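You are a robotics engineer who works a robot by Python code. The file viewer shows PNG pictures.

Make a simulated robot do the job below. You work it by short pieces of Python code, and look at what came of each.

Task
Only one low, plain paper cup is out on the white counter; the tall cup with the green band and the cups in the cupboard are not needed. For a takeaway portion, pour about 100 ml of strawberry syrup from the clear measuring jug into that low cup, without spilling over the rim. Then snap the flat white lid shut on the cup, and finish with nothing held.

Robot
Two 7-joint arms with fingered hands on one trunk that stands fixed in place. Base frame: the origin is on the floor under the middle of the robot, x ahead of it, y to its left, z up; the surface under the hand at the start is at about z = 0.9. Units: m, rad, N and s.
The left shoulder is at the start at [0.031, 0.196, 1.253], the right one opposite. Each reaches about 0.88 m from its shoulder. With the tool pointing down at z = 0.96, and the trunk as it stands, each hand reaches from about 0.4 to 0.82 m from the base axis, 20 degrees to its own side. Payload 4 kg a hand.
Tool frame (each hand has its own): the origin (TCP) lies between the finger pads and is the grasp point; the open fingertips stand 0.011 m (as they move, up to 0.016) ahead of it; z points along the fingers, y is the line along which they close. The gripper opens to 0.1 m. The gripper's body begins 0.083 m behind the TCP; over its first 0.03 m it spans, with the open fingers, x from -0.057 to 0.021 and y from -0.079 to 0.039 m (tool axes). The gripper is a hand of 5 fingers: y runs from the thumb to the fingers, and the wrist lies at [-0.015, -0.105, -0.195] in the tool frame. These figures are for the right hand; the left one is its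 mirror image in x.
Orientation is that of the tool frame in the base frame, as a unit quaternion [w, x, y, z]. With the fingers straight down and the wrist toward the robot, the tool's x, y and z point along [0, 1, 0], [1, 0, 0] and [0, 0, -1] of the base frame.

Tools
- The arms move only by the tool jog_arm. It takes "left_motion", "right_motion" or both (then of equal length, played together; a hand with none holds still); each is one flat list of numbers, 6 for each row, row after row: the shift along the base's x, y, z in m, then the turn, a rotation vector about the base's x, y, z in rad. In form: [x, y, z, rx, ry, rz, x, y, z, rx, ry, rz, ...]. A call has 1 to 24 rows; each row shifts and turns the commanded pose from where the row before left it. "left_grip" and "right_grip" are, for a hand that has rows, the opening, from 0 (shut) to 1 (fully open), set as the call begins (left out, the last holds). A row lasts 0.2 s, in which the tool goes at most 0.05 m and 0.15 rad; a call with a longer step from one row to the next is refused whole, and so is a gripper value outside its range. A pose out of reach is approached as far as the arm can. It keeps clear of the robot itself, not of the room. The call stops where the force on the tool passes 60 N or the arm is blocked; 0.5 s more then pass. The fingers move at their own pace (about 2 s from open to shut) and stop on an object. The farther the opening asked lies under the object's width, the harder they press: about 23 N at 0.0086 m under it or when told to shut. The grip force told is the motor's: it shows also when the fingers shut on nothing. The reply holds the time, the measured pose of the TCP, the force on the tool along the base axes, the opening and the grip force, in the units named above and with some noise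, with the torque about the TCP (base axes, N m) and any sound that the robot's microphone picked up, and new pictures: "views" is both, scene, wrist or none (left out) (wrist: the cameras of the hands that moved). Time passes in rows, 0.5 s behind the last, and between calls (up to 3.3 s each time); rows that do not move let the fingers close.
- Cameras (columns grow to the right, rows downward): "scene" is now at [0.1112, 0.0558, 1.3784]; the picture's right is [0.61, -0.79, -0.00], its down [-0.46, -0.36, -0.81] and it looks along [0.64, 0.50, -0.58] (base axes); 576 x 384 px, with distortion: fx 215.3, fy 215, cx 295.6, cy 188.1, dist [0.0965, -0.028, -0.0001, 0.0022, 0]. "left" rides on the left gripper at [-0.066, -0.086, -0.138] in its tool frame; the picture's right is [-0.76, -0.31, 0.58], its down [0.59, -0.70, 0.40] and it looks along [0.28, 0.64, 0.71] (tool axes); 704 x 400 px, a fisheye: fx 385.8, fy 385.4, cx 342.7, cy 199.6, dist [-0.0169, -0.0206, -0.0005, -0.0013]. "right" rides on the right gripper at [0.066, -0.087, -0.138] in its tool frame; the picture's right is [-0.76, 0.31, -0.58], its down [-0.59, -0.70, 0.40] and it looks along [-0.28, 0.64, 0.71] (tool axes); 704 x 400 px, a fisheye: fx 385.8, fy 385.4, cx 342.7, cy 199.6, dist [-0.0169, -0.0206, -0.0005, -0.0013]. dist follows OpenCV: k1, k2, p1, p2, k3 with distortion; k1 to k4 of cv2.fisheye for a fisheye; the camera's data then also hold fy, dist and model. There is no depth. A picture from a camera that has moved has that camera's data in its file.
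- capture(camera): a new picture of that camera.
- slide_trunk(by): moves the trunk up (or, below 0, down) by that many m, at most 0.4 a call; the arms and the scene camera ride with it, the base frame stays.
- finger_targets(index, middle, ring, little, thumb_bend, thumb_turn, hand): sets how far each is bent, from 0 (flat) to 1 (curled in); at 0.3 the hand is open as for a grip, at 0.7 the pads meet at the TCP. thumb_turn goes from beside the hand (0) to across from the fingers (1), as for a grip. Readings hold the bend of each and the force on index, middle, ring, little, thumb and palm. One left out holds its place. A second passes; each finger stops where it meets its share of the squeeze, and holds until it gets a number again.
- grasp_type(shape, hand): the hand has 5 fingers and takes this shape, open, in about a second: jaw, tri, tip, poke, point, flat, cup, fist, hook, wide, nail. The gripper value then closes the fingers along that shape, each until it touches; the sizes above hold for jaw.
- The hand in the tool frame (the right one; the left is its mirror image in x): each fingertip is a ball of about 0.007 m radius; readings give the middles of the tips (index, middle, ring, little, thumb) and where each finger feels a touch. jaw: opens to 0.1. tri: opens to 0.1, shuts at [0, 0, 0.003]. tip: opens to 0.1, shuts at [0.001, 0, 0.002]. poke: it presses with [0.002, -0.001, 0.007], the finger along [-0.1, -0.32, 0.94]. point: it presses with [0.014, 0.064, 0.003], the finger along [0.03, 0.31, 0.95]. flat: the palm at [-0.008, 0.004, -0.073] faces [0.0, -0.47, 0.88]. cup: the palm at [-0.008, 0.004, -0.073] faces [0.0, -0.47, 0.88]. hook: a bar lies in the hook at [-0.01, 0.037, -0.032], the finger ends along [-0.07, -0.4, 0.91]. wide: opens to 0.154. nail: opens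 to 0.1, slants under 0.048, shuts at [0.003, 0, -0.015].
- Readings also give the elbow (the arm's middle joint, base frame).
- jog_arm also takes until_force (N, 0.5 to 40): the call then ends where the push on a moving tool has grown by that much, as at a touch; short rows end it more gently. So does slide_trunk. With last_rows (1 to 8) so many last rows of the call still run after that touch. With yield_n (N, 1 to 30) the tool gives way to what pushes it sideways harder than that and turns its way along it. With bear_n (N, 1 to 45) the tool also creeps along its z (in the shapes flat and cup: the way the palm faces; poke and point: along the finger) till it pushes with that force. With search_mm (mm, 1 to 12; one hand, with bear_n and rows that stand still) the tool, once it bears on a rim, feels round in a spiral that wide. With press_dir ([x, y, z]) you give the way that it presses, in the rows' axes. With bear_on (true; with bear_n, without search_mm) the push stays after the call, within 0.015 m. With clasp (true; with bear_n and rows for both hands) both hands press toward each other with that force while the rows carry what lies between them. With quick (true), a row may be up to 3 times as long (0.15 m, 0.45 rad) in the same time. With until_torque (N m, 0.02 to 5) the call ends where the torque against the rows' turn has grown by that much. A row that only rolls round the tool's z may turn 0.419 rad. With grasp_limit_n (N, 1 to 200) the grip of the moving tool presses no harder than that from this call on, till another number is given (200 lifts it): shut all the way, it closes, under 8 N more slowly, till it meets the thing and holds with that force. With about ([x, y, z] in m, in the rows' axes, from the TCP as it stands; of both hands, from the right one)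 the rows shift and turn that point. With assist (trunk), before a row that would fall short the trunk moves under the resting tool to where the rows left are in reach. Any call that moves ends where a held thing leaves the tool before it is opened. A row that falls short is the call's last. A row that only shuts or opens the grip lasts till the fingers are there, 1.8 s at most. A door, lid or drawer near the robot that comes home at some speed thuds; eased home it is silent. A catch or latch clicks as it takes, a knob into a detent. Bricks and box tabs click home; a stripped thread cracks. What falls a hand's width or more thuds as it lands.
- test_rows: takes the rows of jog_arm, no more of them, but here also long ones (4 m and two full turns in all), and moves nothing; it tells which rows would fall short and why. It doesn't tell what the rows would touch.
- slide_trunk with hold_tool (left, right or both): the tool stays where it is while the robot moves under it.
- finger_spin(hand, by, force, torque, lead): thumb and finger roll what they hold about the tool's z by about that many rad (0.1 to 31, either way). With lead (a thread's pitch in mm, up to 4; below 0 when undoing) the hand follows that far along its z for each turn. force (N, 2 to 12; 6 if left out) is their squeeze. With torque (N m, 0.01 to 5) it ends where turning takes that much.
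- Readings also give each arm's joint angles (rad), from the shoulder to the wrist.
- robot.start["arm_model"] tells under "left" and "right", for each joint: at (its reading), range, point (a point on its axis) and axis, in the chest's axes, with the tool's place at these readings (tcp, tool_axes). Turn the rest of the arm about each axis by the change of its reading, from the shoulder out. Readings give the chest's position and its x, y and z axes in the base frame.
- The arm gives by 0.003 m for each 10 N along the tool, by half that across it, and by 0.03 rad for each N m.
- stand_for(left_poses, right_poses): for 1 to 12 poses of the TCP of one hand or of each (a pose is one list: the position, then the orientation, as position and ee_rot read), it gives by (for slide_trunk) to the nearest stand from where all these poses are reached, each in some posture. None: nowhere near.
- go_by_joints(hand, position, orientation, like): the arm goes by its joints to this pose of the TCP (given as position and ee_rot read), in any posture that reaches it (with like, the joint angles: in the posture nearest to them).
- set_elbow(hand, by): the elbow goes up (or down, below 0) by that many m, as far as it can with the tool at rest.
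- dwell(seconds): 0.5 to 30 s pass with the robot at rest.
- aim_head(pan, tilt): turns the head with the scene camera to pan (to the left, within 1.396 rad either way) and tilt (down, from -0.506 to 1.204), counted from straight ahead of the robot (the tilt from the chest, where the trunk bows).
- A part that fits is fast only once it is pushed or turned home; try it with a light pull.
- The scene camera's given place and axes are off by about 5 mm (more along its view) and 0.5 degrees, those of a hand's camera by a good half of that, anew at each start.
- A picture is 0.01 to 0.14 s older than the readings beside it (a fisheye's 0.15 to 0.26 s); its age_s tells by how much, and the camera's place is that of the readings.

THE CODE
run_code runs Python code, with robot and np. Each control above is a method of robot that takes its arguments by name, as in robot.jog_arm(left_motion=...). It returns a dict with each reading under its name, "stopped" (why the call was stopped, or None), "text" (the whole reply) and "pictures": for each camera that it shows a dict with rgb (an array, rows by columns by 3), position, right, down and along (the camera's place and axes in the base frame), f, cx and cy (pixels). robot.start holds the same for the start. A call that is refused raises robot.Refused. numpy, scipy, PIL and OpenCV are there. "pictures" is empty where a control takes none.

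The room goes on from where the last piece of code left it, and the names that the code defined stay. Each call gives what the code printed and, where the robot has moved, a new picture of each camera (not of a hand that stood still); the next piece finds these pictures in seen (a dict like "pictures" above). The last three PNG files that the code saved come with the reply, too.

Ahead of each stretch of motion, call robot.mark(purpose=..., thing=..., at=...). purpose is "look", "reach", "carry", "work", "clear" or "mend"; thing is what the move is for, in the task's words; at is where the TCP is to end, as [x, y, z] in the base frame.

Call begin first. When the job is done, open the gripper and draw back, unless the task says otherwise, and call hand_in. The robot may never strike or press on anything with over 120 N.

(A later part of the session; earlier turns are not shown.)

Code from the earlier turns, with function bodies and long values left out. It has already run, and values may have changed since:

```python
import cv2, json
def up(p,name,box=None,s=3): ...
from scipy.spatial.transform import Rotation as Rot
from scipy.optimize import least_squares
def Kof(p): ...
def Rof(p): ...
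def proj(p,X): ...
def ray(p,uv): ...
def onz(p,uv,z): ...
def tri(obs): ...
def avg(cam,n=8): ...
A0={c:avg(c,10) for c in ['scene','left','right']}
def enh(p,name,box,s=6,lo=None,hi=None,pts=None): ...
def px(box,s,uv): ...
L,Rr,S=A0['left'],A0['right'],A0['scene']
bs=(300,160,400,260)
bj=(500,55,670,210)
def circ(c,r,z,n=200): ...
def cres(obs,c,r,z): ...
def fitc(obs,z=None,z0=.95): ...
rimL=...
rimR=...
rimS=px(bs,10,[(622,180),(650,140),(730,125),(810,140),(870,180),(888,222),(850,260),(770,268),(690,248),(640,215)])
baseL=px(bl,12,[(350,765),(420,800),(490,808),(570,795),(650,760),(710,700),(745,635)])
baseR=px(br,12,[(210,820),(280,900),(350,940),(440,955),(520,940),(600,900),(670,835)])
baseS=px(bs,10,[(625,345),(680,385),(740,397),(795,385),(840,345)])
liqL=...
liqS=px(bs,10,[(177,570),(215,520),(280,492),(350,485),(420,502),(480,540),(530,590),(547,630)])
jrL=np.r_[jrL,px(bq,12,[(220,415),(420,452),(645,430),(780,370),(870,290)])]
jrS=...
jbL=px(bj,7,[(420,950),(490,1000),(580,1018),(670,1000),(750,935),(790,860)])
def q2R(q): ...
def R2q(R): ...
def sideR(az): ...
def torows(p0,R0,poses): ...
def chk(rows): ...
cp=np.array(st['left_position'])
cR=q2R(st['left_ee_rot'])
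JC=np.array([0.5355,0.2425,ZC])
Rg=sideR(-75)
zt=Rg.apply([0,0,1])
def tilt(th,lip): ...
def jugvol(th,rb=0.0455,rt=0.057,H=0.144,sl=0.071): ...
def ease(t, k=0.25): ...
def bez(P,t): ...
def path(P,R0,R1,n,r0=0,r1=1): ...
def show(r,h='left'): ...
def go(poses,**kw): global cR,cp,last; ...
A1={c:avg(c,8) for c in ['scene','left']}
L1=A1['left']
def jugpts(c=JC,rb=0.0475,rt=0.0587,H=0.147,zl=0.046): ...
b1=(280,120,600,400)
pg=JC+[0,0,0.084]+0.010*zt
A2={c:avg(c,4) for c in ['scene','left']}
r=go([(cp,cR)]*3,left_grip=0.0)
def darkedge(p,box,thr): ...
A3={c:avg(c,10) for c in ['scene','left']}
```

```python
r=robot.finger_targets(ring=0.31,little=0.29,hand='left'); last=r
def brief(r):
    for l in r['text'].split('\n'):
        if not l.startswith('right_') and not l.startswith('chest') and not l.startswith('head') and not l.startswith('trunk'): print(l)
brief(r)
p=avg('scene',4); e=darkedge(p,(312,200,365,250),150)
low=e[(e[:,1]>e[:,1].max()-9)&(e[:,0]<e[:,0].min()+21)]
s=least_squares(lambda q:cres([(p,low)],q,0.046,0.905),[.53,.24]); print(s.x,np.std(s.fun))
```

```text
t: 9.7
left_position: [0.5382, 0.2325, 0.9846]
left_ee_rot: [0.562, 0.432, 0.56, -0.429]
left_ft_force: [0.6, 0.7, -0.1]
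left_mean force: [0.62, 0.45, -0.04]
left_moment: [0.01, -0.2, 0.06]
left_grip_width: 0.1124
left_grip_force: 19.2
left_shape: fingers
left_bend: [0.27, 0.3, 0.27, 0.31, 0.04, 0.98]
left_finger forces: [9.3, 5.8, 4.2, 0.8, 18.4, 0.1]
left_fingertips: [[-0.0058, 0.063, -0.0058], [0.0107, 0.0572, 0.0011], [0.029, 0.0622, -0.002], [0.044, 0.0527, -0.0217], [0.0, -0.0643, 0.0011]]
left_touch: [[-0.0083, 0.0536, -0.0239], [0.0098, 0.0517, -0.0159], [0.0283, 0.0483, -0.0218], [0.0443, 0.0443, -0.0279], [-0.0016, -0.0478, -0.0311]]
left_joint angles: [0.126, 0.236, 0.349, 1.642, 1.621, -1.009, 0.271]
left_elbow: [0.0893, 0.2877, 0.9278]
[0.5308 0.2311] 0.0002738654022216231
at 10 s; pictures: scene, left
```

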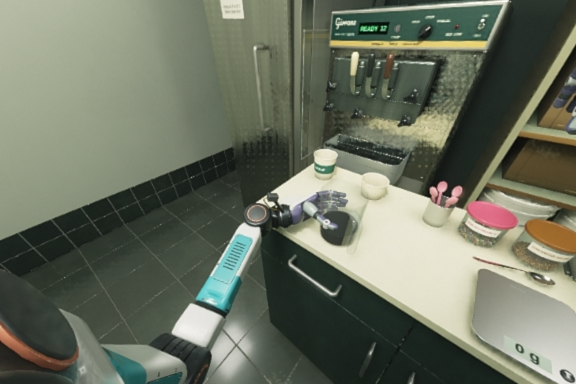

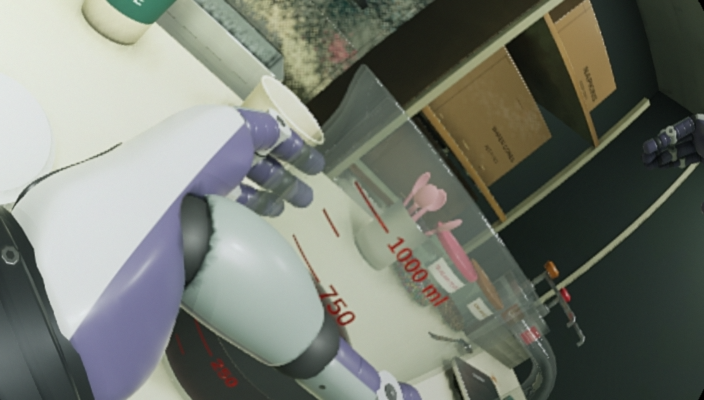

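```python
A4={c:avg(c,8) for c in ['scene','left']}
robot.mark(purpose='carry',thing='clear measuring jug',at=[float(v) for v in cp+[0,0,0.03]])
r=go(path([cp,cp+[0,0,0.03]],cR,cR,5)+[(cp+[0,0,0.03],cR)]*3); brief(r)
A5={c:avg(c,8) for c in ['scene','left']}
enh(A4['left'],'a.png',(280,30,600,400),3,20,200)
enh(A5['left'],'b.png',(280,30,600,400),3,20,200)
enh(A5['scene'],'c.png',(300,150,400,250),10,130,240)
```

```text
rows (8, np.float64(0.008000000000000007), np.float64(0.0))
err [0.     0.0015 0.0006] [ 0.      0.     -0.0012]
t: 11.4
left_position: [0.5381, 0.2343, 1.0156]
left_ee_rot: [0.561, 0.431, 0.561, -0.431]
left_ft_force: [-0.2, -0.9, -5.1]
left_mean force: [-0.03, 0.22, -5.07]
left_moment: [0.01, -0.08, 0.04]
left_grip_width: 0.1124
left_grip_force: 19.2
left_shape: fingers
left_bend: [0.27, 0.31, 0.27, 0.31, 0.07, 0.98]
left_finger forces: [9.2, 5.4, 4.1, 1.2, 18.2, 0.0]
left_fingertips: [[-0.0058, 0.063, -0.0058], [0.012, 0.0564, 0.002], [0.029, 0.0622, -0.002], [0.044, 0.0527, -0.0217], [0.0015, -0.0644, 0.0004]]
left_touch: [[-0.0076, 0.0537, -0.0242], [0.0108, 0.0502, 0.0001], [0.0286, 0.048, -0.022], [0.0442, 0.0424, -0.0294], [-0.0005, -0.0576, -0.0082]]
left_joint angles: [0.133, 0.267, 0.34, 1.717, 1.583, -0.998, 0.386]
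left_elbow: [0.091, 0.295, 0.9288]
left joints allow a turn about the tool's z of: [1.92, -2.967]
at 11 s; pictures: scene, left, a.png, b.png, c.png
```

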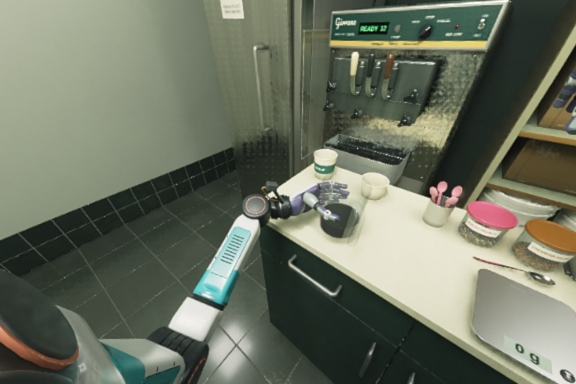

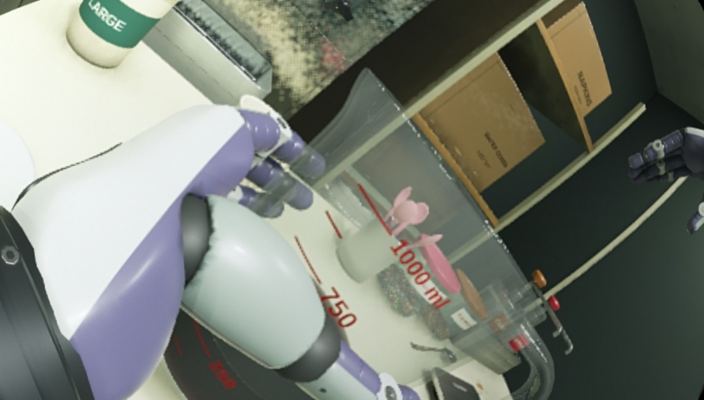

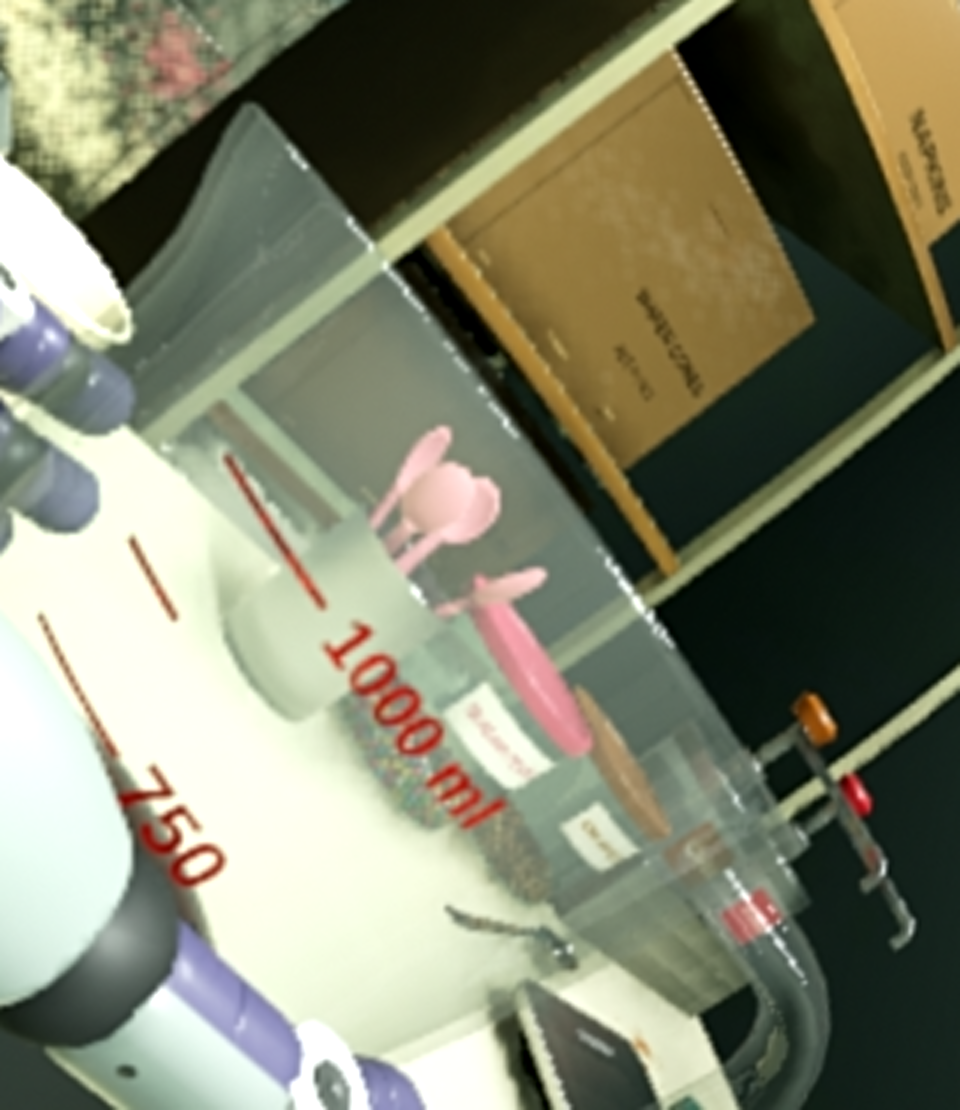

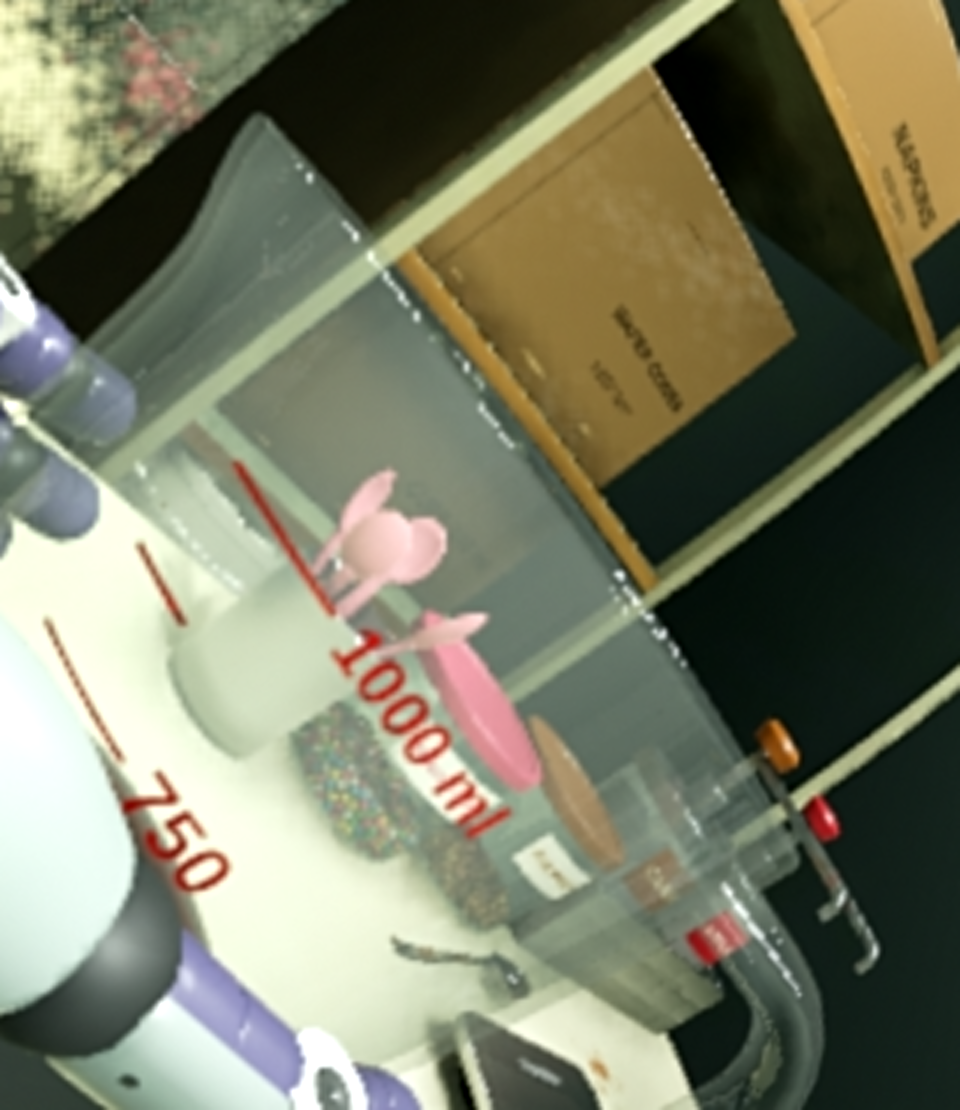

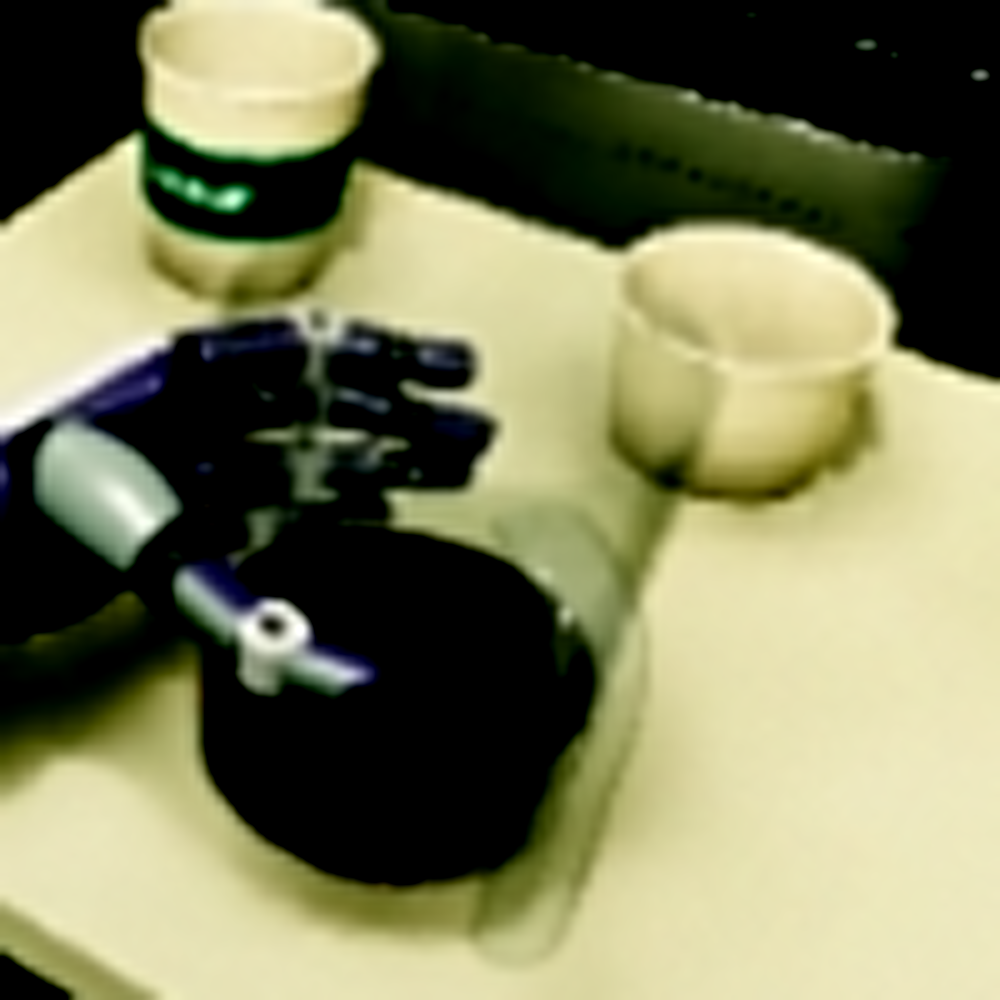

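```python
# bundle: camera mount errors + cup + jug
def cc(p,e):
    q=dict(p); M=Rof(p); q['position']=p['position']+e[:3]@M; M2=Rot.from_rotvec(e[3:]).as_matrix()@M
    q['right'],q['down'],q['along']=M2; return q
bb=(280,30,600,400)
mk1=px(b1,4,[(703,568),(775,685),(623,626),(657,690),(541,680),(607,790),(461,733),(495,795),(383,783),(437,885),(303,832),(330,888)])
mk3=px(bb,3,[(195,449),(289,603),(101,530),(143,610),(15,607),(89,750)])
mk4=px(bb,3,[(226,455),(324,607),(131,537),(176,619),(40,614),(116,753)])
mk5=px(bb,3,[(236,462),(334,614),(139,543),(184,624),(47,619),(123,759)])
rimL1=px(b1,4,[(212,52),(250,68),(310,135),(370,215),(399,272),(385,283),(330,240),(265,165),(220,90)])
baseL1=px(b1,4,[(76,210),(85,255),(125,315),(170,360),(215,383)])
liqL1=px(b1,4,[(285,622),(350,655),(420,712),(490,805),(540,900),(572,995),(580,1050)])
jrimL1=px(b1,4,[(808,370),(855,442),(955,607),(985,665),(1020,740)])
def dcurve(p,uv,X):
    U=proj(p,X); A=U; B=np.roll(U,-1,0); d=B-A
    w=uv[:,None,:]-A[None]; t=np.clip((w*d).sum(2)/np.maximum((d*d).sum(1),1e-12),0,1)
    v=w-t[...,None]*d; n=np.linalg.norm(v,axis=2); i=n.argmin(1); k=np.arange(len(uv))
    return n[k,i]*np.sign(d[i,0]*v[k,i,1]-d[i,1]*v[k,i,0]+1e-15)
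names=['cx','cy','cr','cz','cb','zc','jx','jy','rb','rt','H','zl','yaw','sl','hl','a0','a1','a2']+['h%d'%i for i in range(6)]
x0=np.array([.78,.2255,.0437,.9612,.0356,.901,.5355,.2425,.048,.0587,.145,.043,np.radians(41.5),.072,.145,1.2,1.7,1.5,.12,.107,.093,.08,.065,.05])
def jugR(q,h): return q['rb']+(q['rt']-q['rb'])*h/q['H']
def marks(q):
    out=[]
    for i in range(6):
        h=q['h%d'%i]; r=jugR(q,h)
        for a in (q['a0'],q['a1'] if i%2==0 else q['a2']): out.append([r*np.cos(a),r*np.sin(a),h])
    return np.array(out)
def unpack(x): return dict(zip(names,x[:len(names)])),x[len(names):len(names)+18].reshape(3,6),x[len(names)+18:]
def jpose(c,yaw,tl=(0,0)): return np.array(c),Rot.from_rotvec([tl[0],tl[1],0])*Rot.from_rotvec([0,0,yaw])
def res(x):
    q,e,o=unpack(x); l0,l1,r0,s0=cc(L,e[0]),cc(L1,e[0]),cc(Rr,e[1]),cc(S,e[2]); out=[]
    rim=circ((q['cx'],q['cy']),q['cr'],q['cz']); base=circ((q['cx'],q['cy']),q['cb'],q['zc'])
    for p,uv in [(l0,rimL),(r0,rimR),(s0,rimS),(l1,rimL1)]: out.append(dcurve(p,uv,rim)/.5)
    for p,uv in [(l0,baseL),(r0,baseR),(s0,baseS),(l1,baseL1)]: out.append(dcurve(p,uv,base)/.8)
    c=np.array([q['jx'],q['jy'],q['zc']]); c0,R0=jpose(c,q['yaw'])
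    liq=circ(c,jugR(q,q['zl'])-.0015,c[2]+q['zl']); jr=circ(c,q['rt'],c[2]+q['H'])
    for p,uv in [(l0,liqL),(s0,liqS),(l1,liqL1)]: out.append(dcurve(p,uv,liq)/.6)
    for p,uv in [(l0,jrL),(s0,jrS),(l1,jrimL1)]: out.append(dcurve(p,uv,jr)/1.)
    out.append(dcurve(l0,jbL,circ(c,q['rb'],c[2]+.002))/1.)
    lip=np.array([q['sl'],0,q['hl']]); M=marks(q)
    out.append((proj(l1,R0.apply(M)+c)-mk1).ravel()/.5)
    for p,uv in [(l0,px(bj,7,(103,352))),(l1,px(b1,4,(668,183))),(s0,px(bs,10,(350,170)))]: out.append((proj(p,R0.apply(lip)+c)[0]-uv)/1.)
    out.append([(q['hl']-q['H'])/.002])
    # later poses
    for k,(A,mk,lp) in enumerate([(A3,mk3,(241,88)),(A4,mk4,(250,102)),(A5,mk5,(260,113))]):
        v=o[6*k:6*k+6]; c2,R2=jpose(c+v[:3],q['yaw']+v[3],v[4:]); p=cc(A['left'],e[0])
        out.append((proj(p,R2.apply(M[:6])+c2)-mk).ravel()/.5); out.append((proj(p,R2.apply(lip)+c2)[0]-px(bb,3,lp))/1.)
        if k<2: out.append(np.r_[v[2]/.0005,v[4:]/.006,(v[:2]-[[-.0003,-.0104],[-.003,-.012]][k])/.001])
        else: out.append(np.r_[(v[:3]-o[6:9]-[0,.0018,.030])/.002,(v[3:]-o[9:12])/.02])
    out.append((e[:2,:3]/.002).ravel()); out.append((e[:2,3:]/.004).ravel()); out.append(e[2,:3]/.005); out.append(e[2,3:]/.008)
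    return np.concatenate(out)
o0=np.array([0,-.01,0,0,0,0, -.003,-.012,0,0,0,0, -.003,-.01,.03,0,0,0.])
sol=least_squares(res,np.r_[x0,np.zeros(18),o0],x_scale=np.r_[np.full(len(x0),.01),np.full(36,.01)],loss='soft_l1')
Q,E,O=unpack(sol.x); print({k:round(v,4) for k,v in Q.items()}); print(E); print(O.reshape(3,6)); print(np.std(sol.fun),np.abs(sol.fun).max())
print('marks',np.array([Q['h%d'%i] for i in range(6)]))
```

```text
{'cx': np.float64(0.7804), 'cy': np.float64(0.2268), 'cr': np.float64(0.0437), 'cz': np.float64(0.9607), 'cb': np.float64(0.0351), 'zc': np.float64(0.8995), 'jx': np.float64(0.5378), 'jy': np.float64(0.2418), 'rb': np.float64(0.0493), 'rt': np.float64(0.0589), 'H': np.float64(0.1455), 'zl': np.float64(0.0439), 'yaw': np.float64(0.7471), 'sl': np.float64(0.0723), 'hl': np.float64(0.1464), 'a0': np.float64(1.2067), 'a1': np.float64(1.5227), 'a2': np.float64(1.3853), 'h0': np.float64(0.1226), 'h1': np.float64(0.1094), 'h2': np.float64(0.0959), 'h3': np.float64(0.082), 'h4': np.float64(0.0677), 'h5': np.float64(0.0527)}
[[ 0.0016  0.0015  0.0033  0.     -0.0002  0.0063]
 [ 0.0005  0.0001 -0.0019 -0.0009  0.0002  0.    ]
 [ 0.0043 -0.0027  0.0026  0.0069  0.0042 -0.0044]]
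[[ 0.0001 -0.0104  0.0001  0.0572 -0.0074 -0.0015]
 [-0.0024 -0.0113  0.0007  0.0585  0.0051  0.018 ]
 [-0.0043 -0.0091  0.0314  0.054   0.0229  0.026 ]]
0.7080883515789372 2.9974153579380602
marks [0.1226 0.1094 0.0959 0.082  0.0677 0.0527]
at 11 s; pictures: none, as the robot has not moved
```

```python
ZC=0.900; CUP=np.array([0.7804,0.2265,0.961])
Jc0=np.array([Q['jx'],Q['jy'],Q['zc']]); v=O[12:18]
c5,R5=jpose(Jc0+v[:3],Q['yaw']+v[3],v[4:])
tp,tR=np.array(last['left_position']),q2R(last['left_ee_rot'])
jt=tR.inv().apply(c5-tp); jR=tR.inv()*R5    # jug in tool
LIP=np.array([Q['sl'],0,Q['hl']]); print('jug in tool',jt,'lip in tool',jt+jR.apply(LIP))
def jug2tool(c,R): Rt=R*jR.inv(); return c-Rt.apply(jt),Rt
def tool2jug(p,R): return p+R.apply(jt),R*jR
def pourpose(th,lip,psi):
    R=Rot.from_rotvec([0,0,np.radians(psi)])*Rot.from_rotvec([0,np.radians(th),0]); return jug2tool(lip-R.apply(LIP),R)
jug_cloud=np.concatenate([circ((0,0),jugR(Q,h),h,36) for h in np.linspace(0,Q['H'],16)]+[np.array([[jugR(Q,h)+0.0135*max(0,(h-0.105)/.041)**1.6,0,h] for h in np.linspace(.1,.146,10)])])
hand_cloud=[]
for x in (-0.016,-0.006,0.011,0.029,0.044,0.056):
    for y,z in [(0.072,0.005),(0.076,-0.015),(0.073,-0.035),(0.062,-0.06),(0.045,-0.085),(0,-0.11),(-0.04,-0.14)]: hand_cloud.append([x,y,z])
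hand_cloud+= [[0,-0.075,0],[0.012,-0.07,-0.03],[0.06,-0.105,-0.195],[0.04,-0.06,-0.09]]
hand_cloud=np.array(hand_cloud)
def dcyl(X,c,r,z1):
    d=np.hypot(X[:,0]-c[0],X[:,1]-c[1])-r; h=X[:,2]-z1
    return np.where((d<0)&(h<0),np.maximum(d,h),np.hypot(np.maximum(d,0),np.maximum(h,0))).min()
def clear(p,R):
    c,Rj=tool2jug(p,R); XJ=Rj.apply(jug_cloud)+c; XH=R.apply(hand_cloud)+p; X=np.r_[XJ,XH]
    return np.array([XJ[:,2].min()-ZC,XH[:,2].min()-ZC,dcyl(XJ,CUP,.046,.962),dcyl(XH,CUP,.046,.962),dcyl(X,(.787,.428),.05,1.01),dcyl(X,(.7655,.0326),.06,1.05)])
PSI=42.; pdv=np.array([np.cos(np.radians(PSI)),np.sin(np.radians(PSI)),0])
for th,back,hz in [(45,.016,.046),(50,.014,.038),(55,.012,.031),(60,.012,.027),(66,.012,.026),(70,.012,.026)]:
    p,R=pourpose(th,CUP-back*pdv+[0,0,hz],PSI); print(th,p,clear(p,R))
pe,Re=pourpose(48,CUP-.014*pdv+[0,0,.042],PSI)
poses=path([cp,cp+[0.05,-0.03,0.012],pe+[-0.04,0.0,0.012],pe],cR,Re,20,0.15,1.0)
for p,R in poses: print(p,clear(p,R))
pf,Rf=pourpose(68,CUP-.012*pdv+[0,0,.026],PSI)
print(chk(torows(cp,cR,poses))); print(robot.test_rows(left_motion=torows(cp,cR,poses+[(pf,Rf)]))['text'])
```

```text
jug in tool [ 0.0846 -0.0048  0.0004] lip in tool [-0.0616  0.06   -0.0326]
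45 [0.6998 0.1549 1.0115] [0.0197 0.012  0.0274 0.0008 0.1525 0.0217]
50 [0.7018 0.1568 1.0115] [ 0.0225  0.0107  0.0242 -0.0017  0.153   0.0218]
55 [0.7044 0.1591 1.0124] [ 0.0268  0.011   0.0215 -0.0035  0.1496  0.0219]
60 [0.7059 0.1605 1.0161] [ 0.0347  0.015   0.0216 -0.0005  0.1473  0.022 ]
66 [0.7085 0.1628 1.0241] [0.0484 0.0243 0.0247 0.0028 0.1446 0.0222]
70 [0.7105 0.1646 1.0299] [0.0585 0.0315 0.0248 0.0047 0.1428 0.0223]
[0.5391 0.2322 1.0152] [0.0289 0.0552 0.1471 0.1256 0.185  0.182 ]
[0.5421 0.2304 1.0159] [0.0296 0.0559 0.1442 0.1224 0.1837 0.1786]
[0.5473 0.2273 1.017 ] [0.0307 0.057  0.1392 0.1169 0.1817 0.1727]
[0.5548 0.2228 1.0183] [0.032  0.0583 0.1321 0.1093 0.179  0.1643]
[0.5648 0.2168 1.0198] [0.033  0.0595 0.1232 0.1    0.1749 0.153 ]
[0.5762 0.21   1.0211] [0.033  0.0594 0.1136 0.0902 0.1702 0.1401]
[0.5879 0.2031 1.022 ] [0.0322 0.056  0.1047 0.081  0.1656 0.127 ]
[0.5997 0.1963 1.0225] [0.0307 0.0517 0.0961 0.0715 0.1616 0.114 ]
[0.6117 0.1897 1.0228] [0.0294 0.0474 0.0875 0.0616 0.1588 0.1012]
[0.6236 0.1834 1.0226] [0.028  0.043  0.0794 0.0526 0.1554 0.0888]
[0.6353 0.1775 1.0222] [0.0268 0.0386 0.0714 0.0449 0.1529 0.077 ]
[0.6468 0.1721 1.0215] [0.0256 0.0343 0.0637 0.0366 0.1513 0.0659]
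[0.658  0.1673 1.0204] [0.0245 0.03   0.0567 0.0287 0.1505 0.0557]
[0.6688 0.1633 1.0191] [0.0236 0.0259 0.0494 0.0216 0.1503 0.0465]
[0.679  0.1601 1.0175] [0.0227 0.0218 0.0426 0.0138 0.1506 0.0382]
[0.6877 0.158  1.0158] [0.0223 0.0181 0.037  0.0069 0.1512 0.0315]
[0.694  0.157  1.0143] [0.0221 0.0153 0.032  0.0025 0.1519 0.0268]
[0.6983 0.1566 1.0132] [0.022  0.0134 0.0285 0.0013 0.1523 0.024 ]
[0.7007 0.1565 1.0125] [ 0.0221  0.0123  0.0264 -0.001   0.1526  0.0223]
[0.7015 0.1565 1.0123] [ 0.0221  0.012   0.0257 -0.0018  0.1527  0.0218]
(20, np.float64(0.013670682865621222), np.float64(0.06574271365878781))
every row is in reach
left fingertips at the last pose, as now bent (base frame): [[0.748, 0.163, 0.977], [0.736, 0.146, 0.979], [0.726, 0.137, 0.967], [0.702, 0.143, 0.959], [0.671, 0.173, 1.078]]
at 11 s; pictures: scene
```

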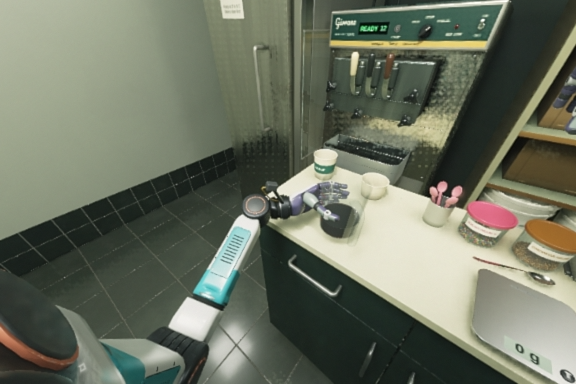

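```python
def pp(th):
    back=np.interp(th,[40,48,56,62,70],[.028,.022,.019,.018,.017]); hz=np.interp(th,[40,48,56,62,70],[.068,.055,.043,.038,.035])
    return pourpose(th,CUP-back*pdv+[0,0,hz],PSI)
for th in (48,52,56,60,64,68): print(th,clear(*pp(th)))
pe,Re=pp(49)
poses=path([cp,cp+[0.05,-0.03,0.015],pe+[-0.04,0.0,0.012],pe],cR,Re,20,0.12,1.0)
print(np.min([clear(p,R) for p,R in poses],0))
robot.mark(purpose='carry',thing='clear measuring jug',at=[float(v) for v in pe])
r=go(poses+[poses[-1]]*3); brief(r)
A6={c:avg(c,6) for c in ['scene','left','right']}
def jugdraw(r):
    c,R=tool2jug(np.array(r['left_position']),q2R(r['left_ee_rot']))
    return [R.apply(np.r_[circ((0,0),Q['rb'],0),circ((0,0),Q['rt'],Q['H'])])+c,R.apply(np.r_[marks(Q),[LIP]])+c,np.r_[circ(CUP,0.0437,0.9607),circ(CUP,0.0351,ZC)]]
enh(cc(A6['left'],E[0]),'a.png',(150,0,600,400),3,pts=jugdraw(r))
enh(cc(A6['right'],E[1]),'b.png',(0,60,200,290),5,pts=jugdraw(r))
enh(cc(A6['scene'],E[2]),'c.png',(280,120,440,250),7,pts=jugdraw(r))
```

```text
48 [0.0351 0.025  0.0409 0.0119 0.1598 0.0211]
52 [0.0379 0.0246 0.0387 0.0089 0.1591 0.0212]
56 [0.0411 0.0246 0.0361 0.0074 0.1559 0.0214]
60 [0.0473 0.0277 0.0356 0.0077 0.1538 0.0216]
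64 [0.0547 0.032  0.0356 0.009  0.1515 0.0217]
68 [0.0632 0.0376 0.0345 0.0109 0.1491 0.0218]
[0.029  0.0248 0.0404 0.0111 0.1568 0.0211]
rows (23, np.float64(0.013576662344542014), np.float64(0.06481783327348752))
err [-0.0015  0.0007 -0.0006] [ 0.0056 -0.0005 -0.001 ]
t: 16.1
left_position: [0.6945, 0.1522, 1.0248]
left_ee_rot: [-0.467, -0.116, -0.534, 0.695]
left_ft_force: [0.2, -0.5, -5.8]
left_mean force: [0.01, -0.08, -5.32]
left_moment: [0.09, -0.11, -0.04]
left_grip_width: 0.1123
left_grip_force: 20.1
left_shape: fingers
left_bend: [0.27, 0.31, 0.27, 0.31, 0.08, 0.98]
left_finger forces: [9.3, 5.4, 4.3, 3.7, 17.7, 0.1]
left_fingertips: [[-0.0058, 0.063, -0.0058], [0.012, 0.0564, 0.002], [0.029, 0.0622, -0.002], [0.0439, 0.0532, -0.0209], [0.0006, -0.0649, 0.0015]]
left_touch: [[-0.0079, 0.0544, -0.0243], [0.0113, 0.0509, 0.0], [0.0286, 0.0479, -0.022], [0.0437, 0.0423, -0.0295], [0.0003, -0.058, -0.0076]]
left_joint angles: [0.559, 0.222, 0.021, 1.216, 1.522, -0.869, 1.138]
left_elbow: [0.2243, 0.2713, 0.977]
left joints allow a turn about the tool's z of: [1.396, -1.047]
at 16 s; pictures: scene, left, a.png, b.png, c.png
```

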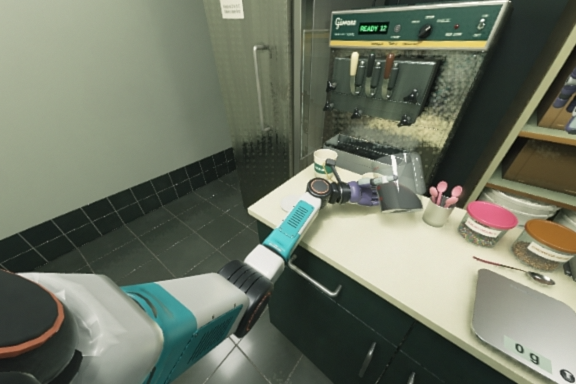

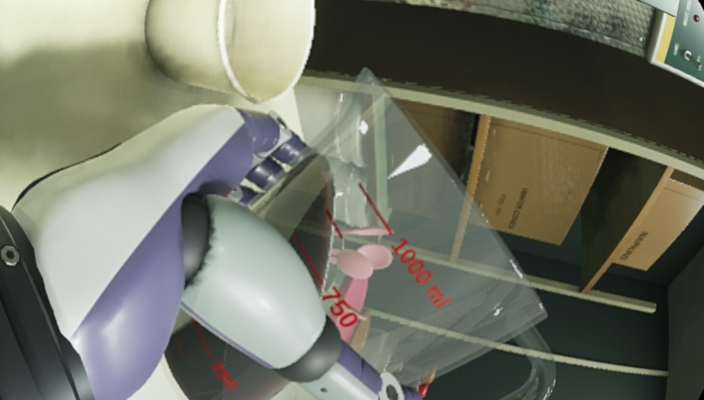

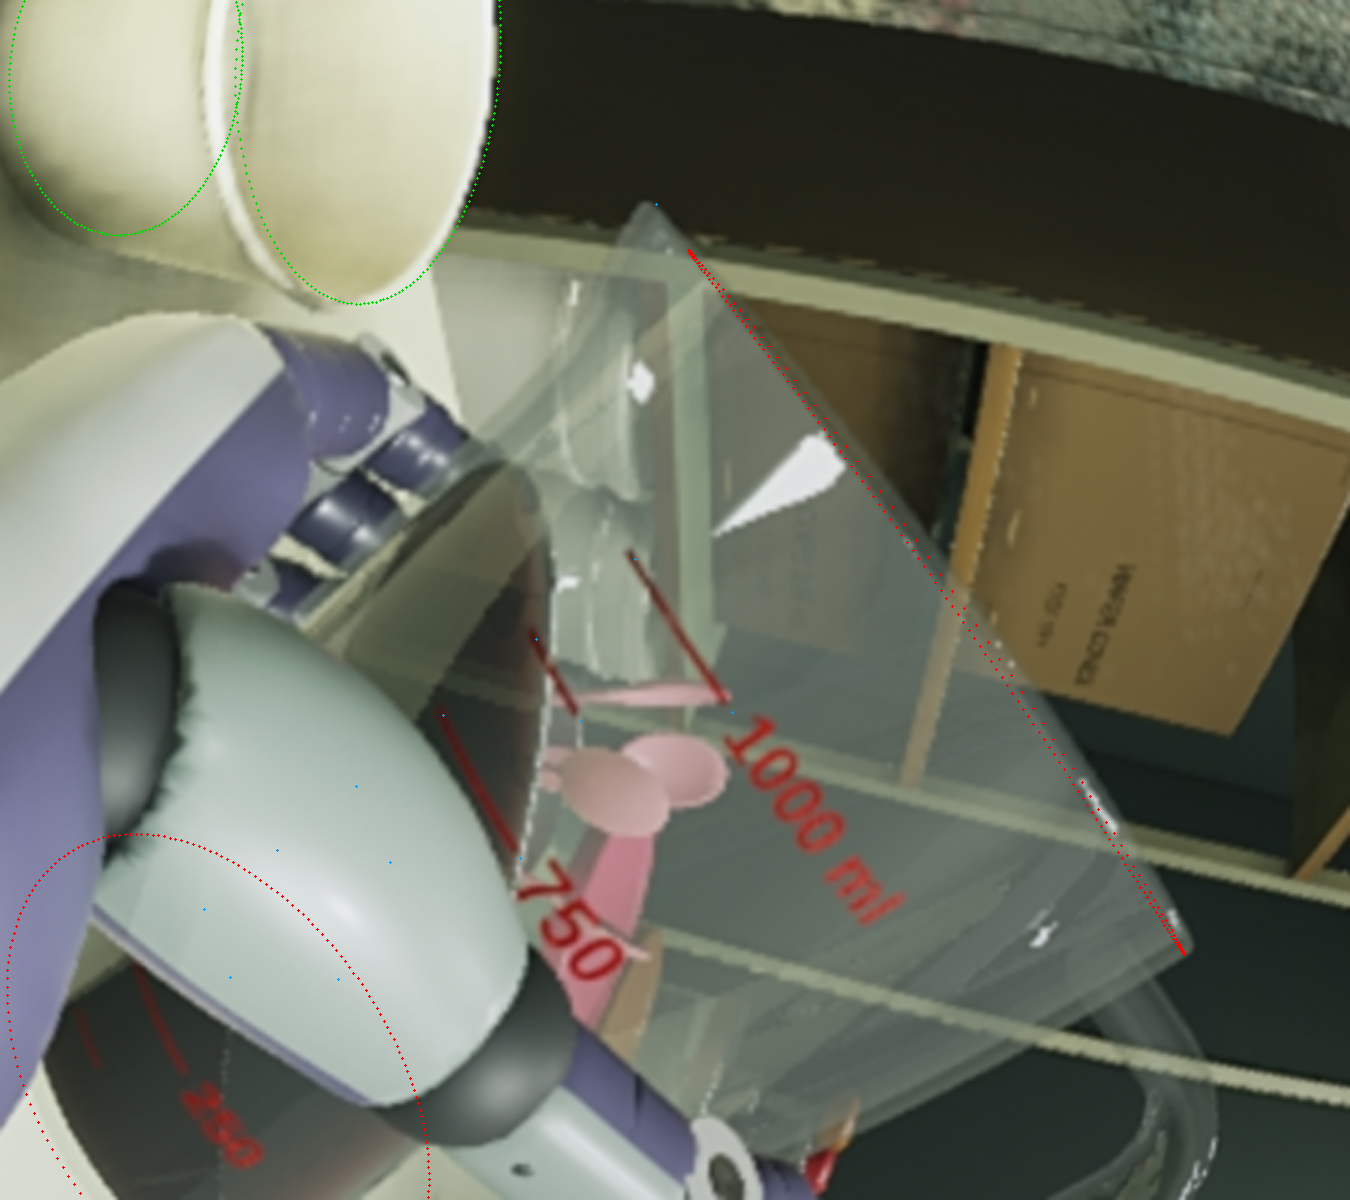

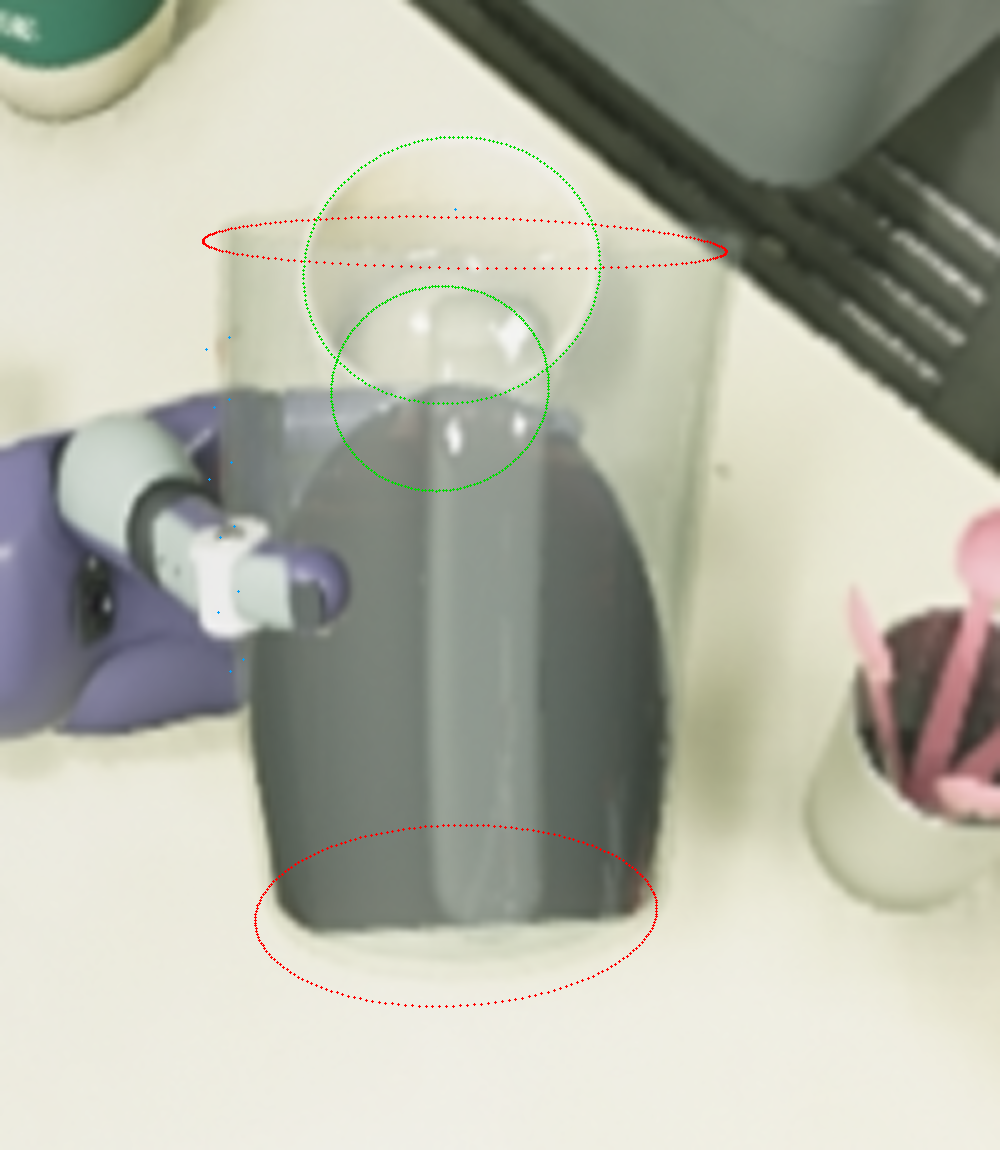

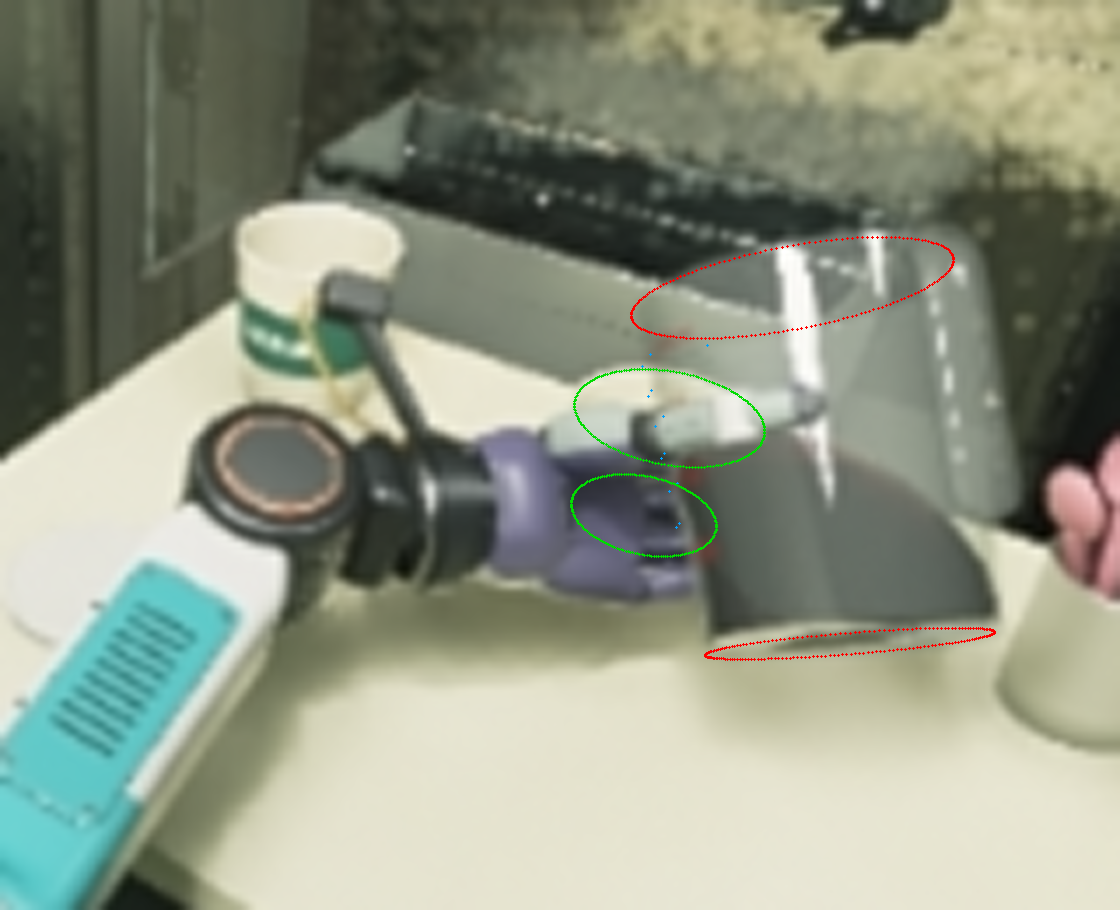

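```python
b6=(135,0,335,120)
enh(A6['left'],'a.png',b6,7,60,255)
enh(A2['left'],'b.png',(230,60,340,170),9,60,255)
enh(L1,'c.png',(290,120,390,225),10,60,255)
print(A6['left']['position'])
```

```text
[0.6161 0.3038 1.0672]
at 16 s; pictures: a.png, b.png, c.png
```

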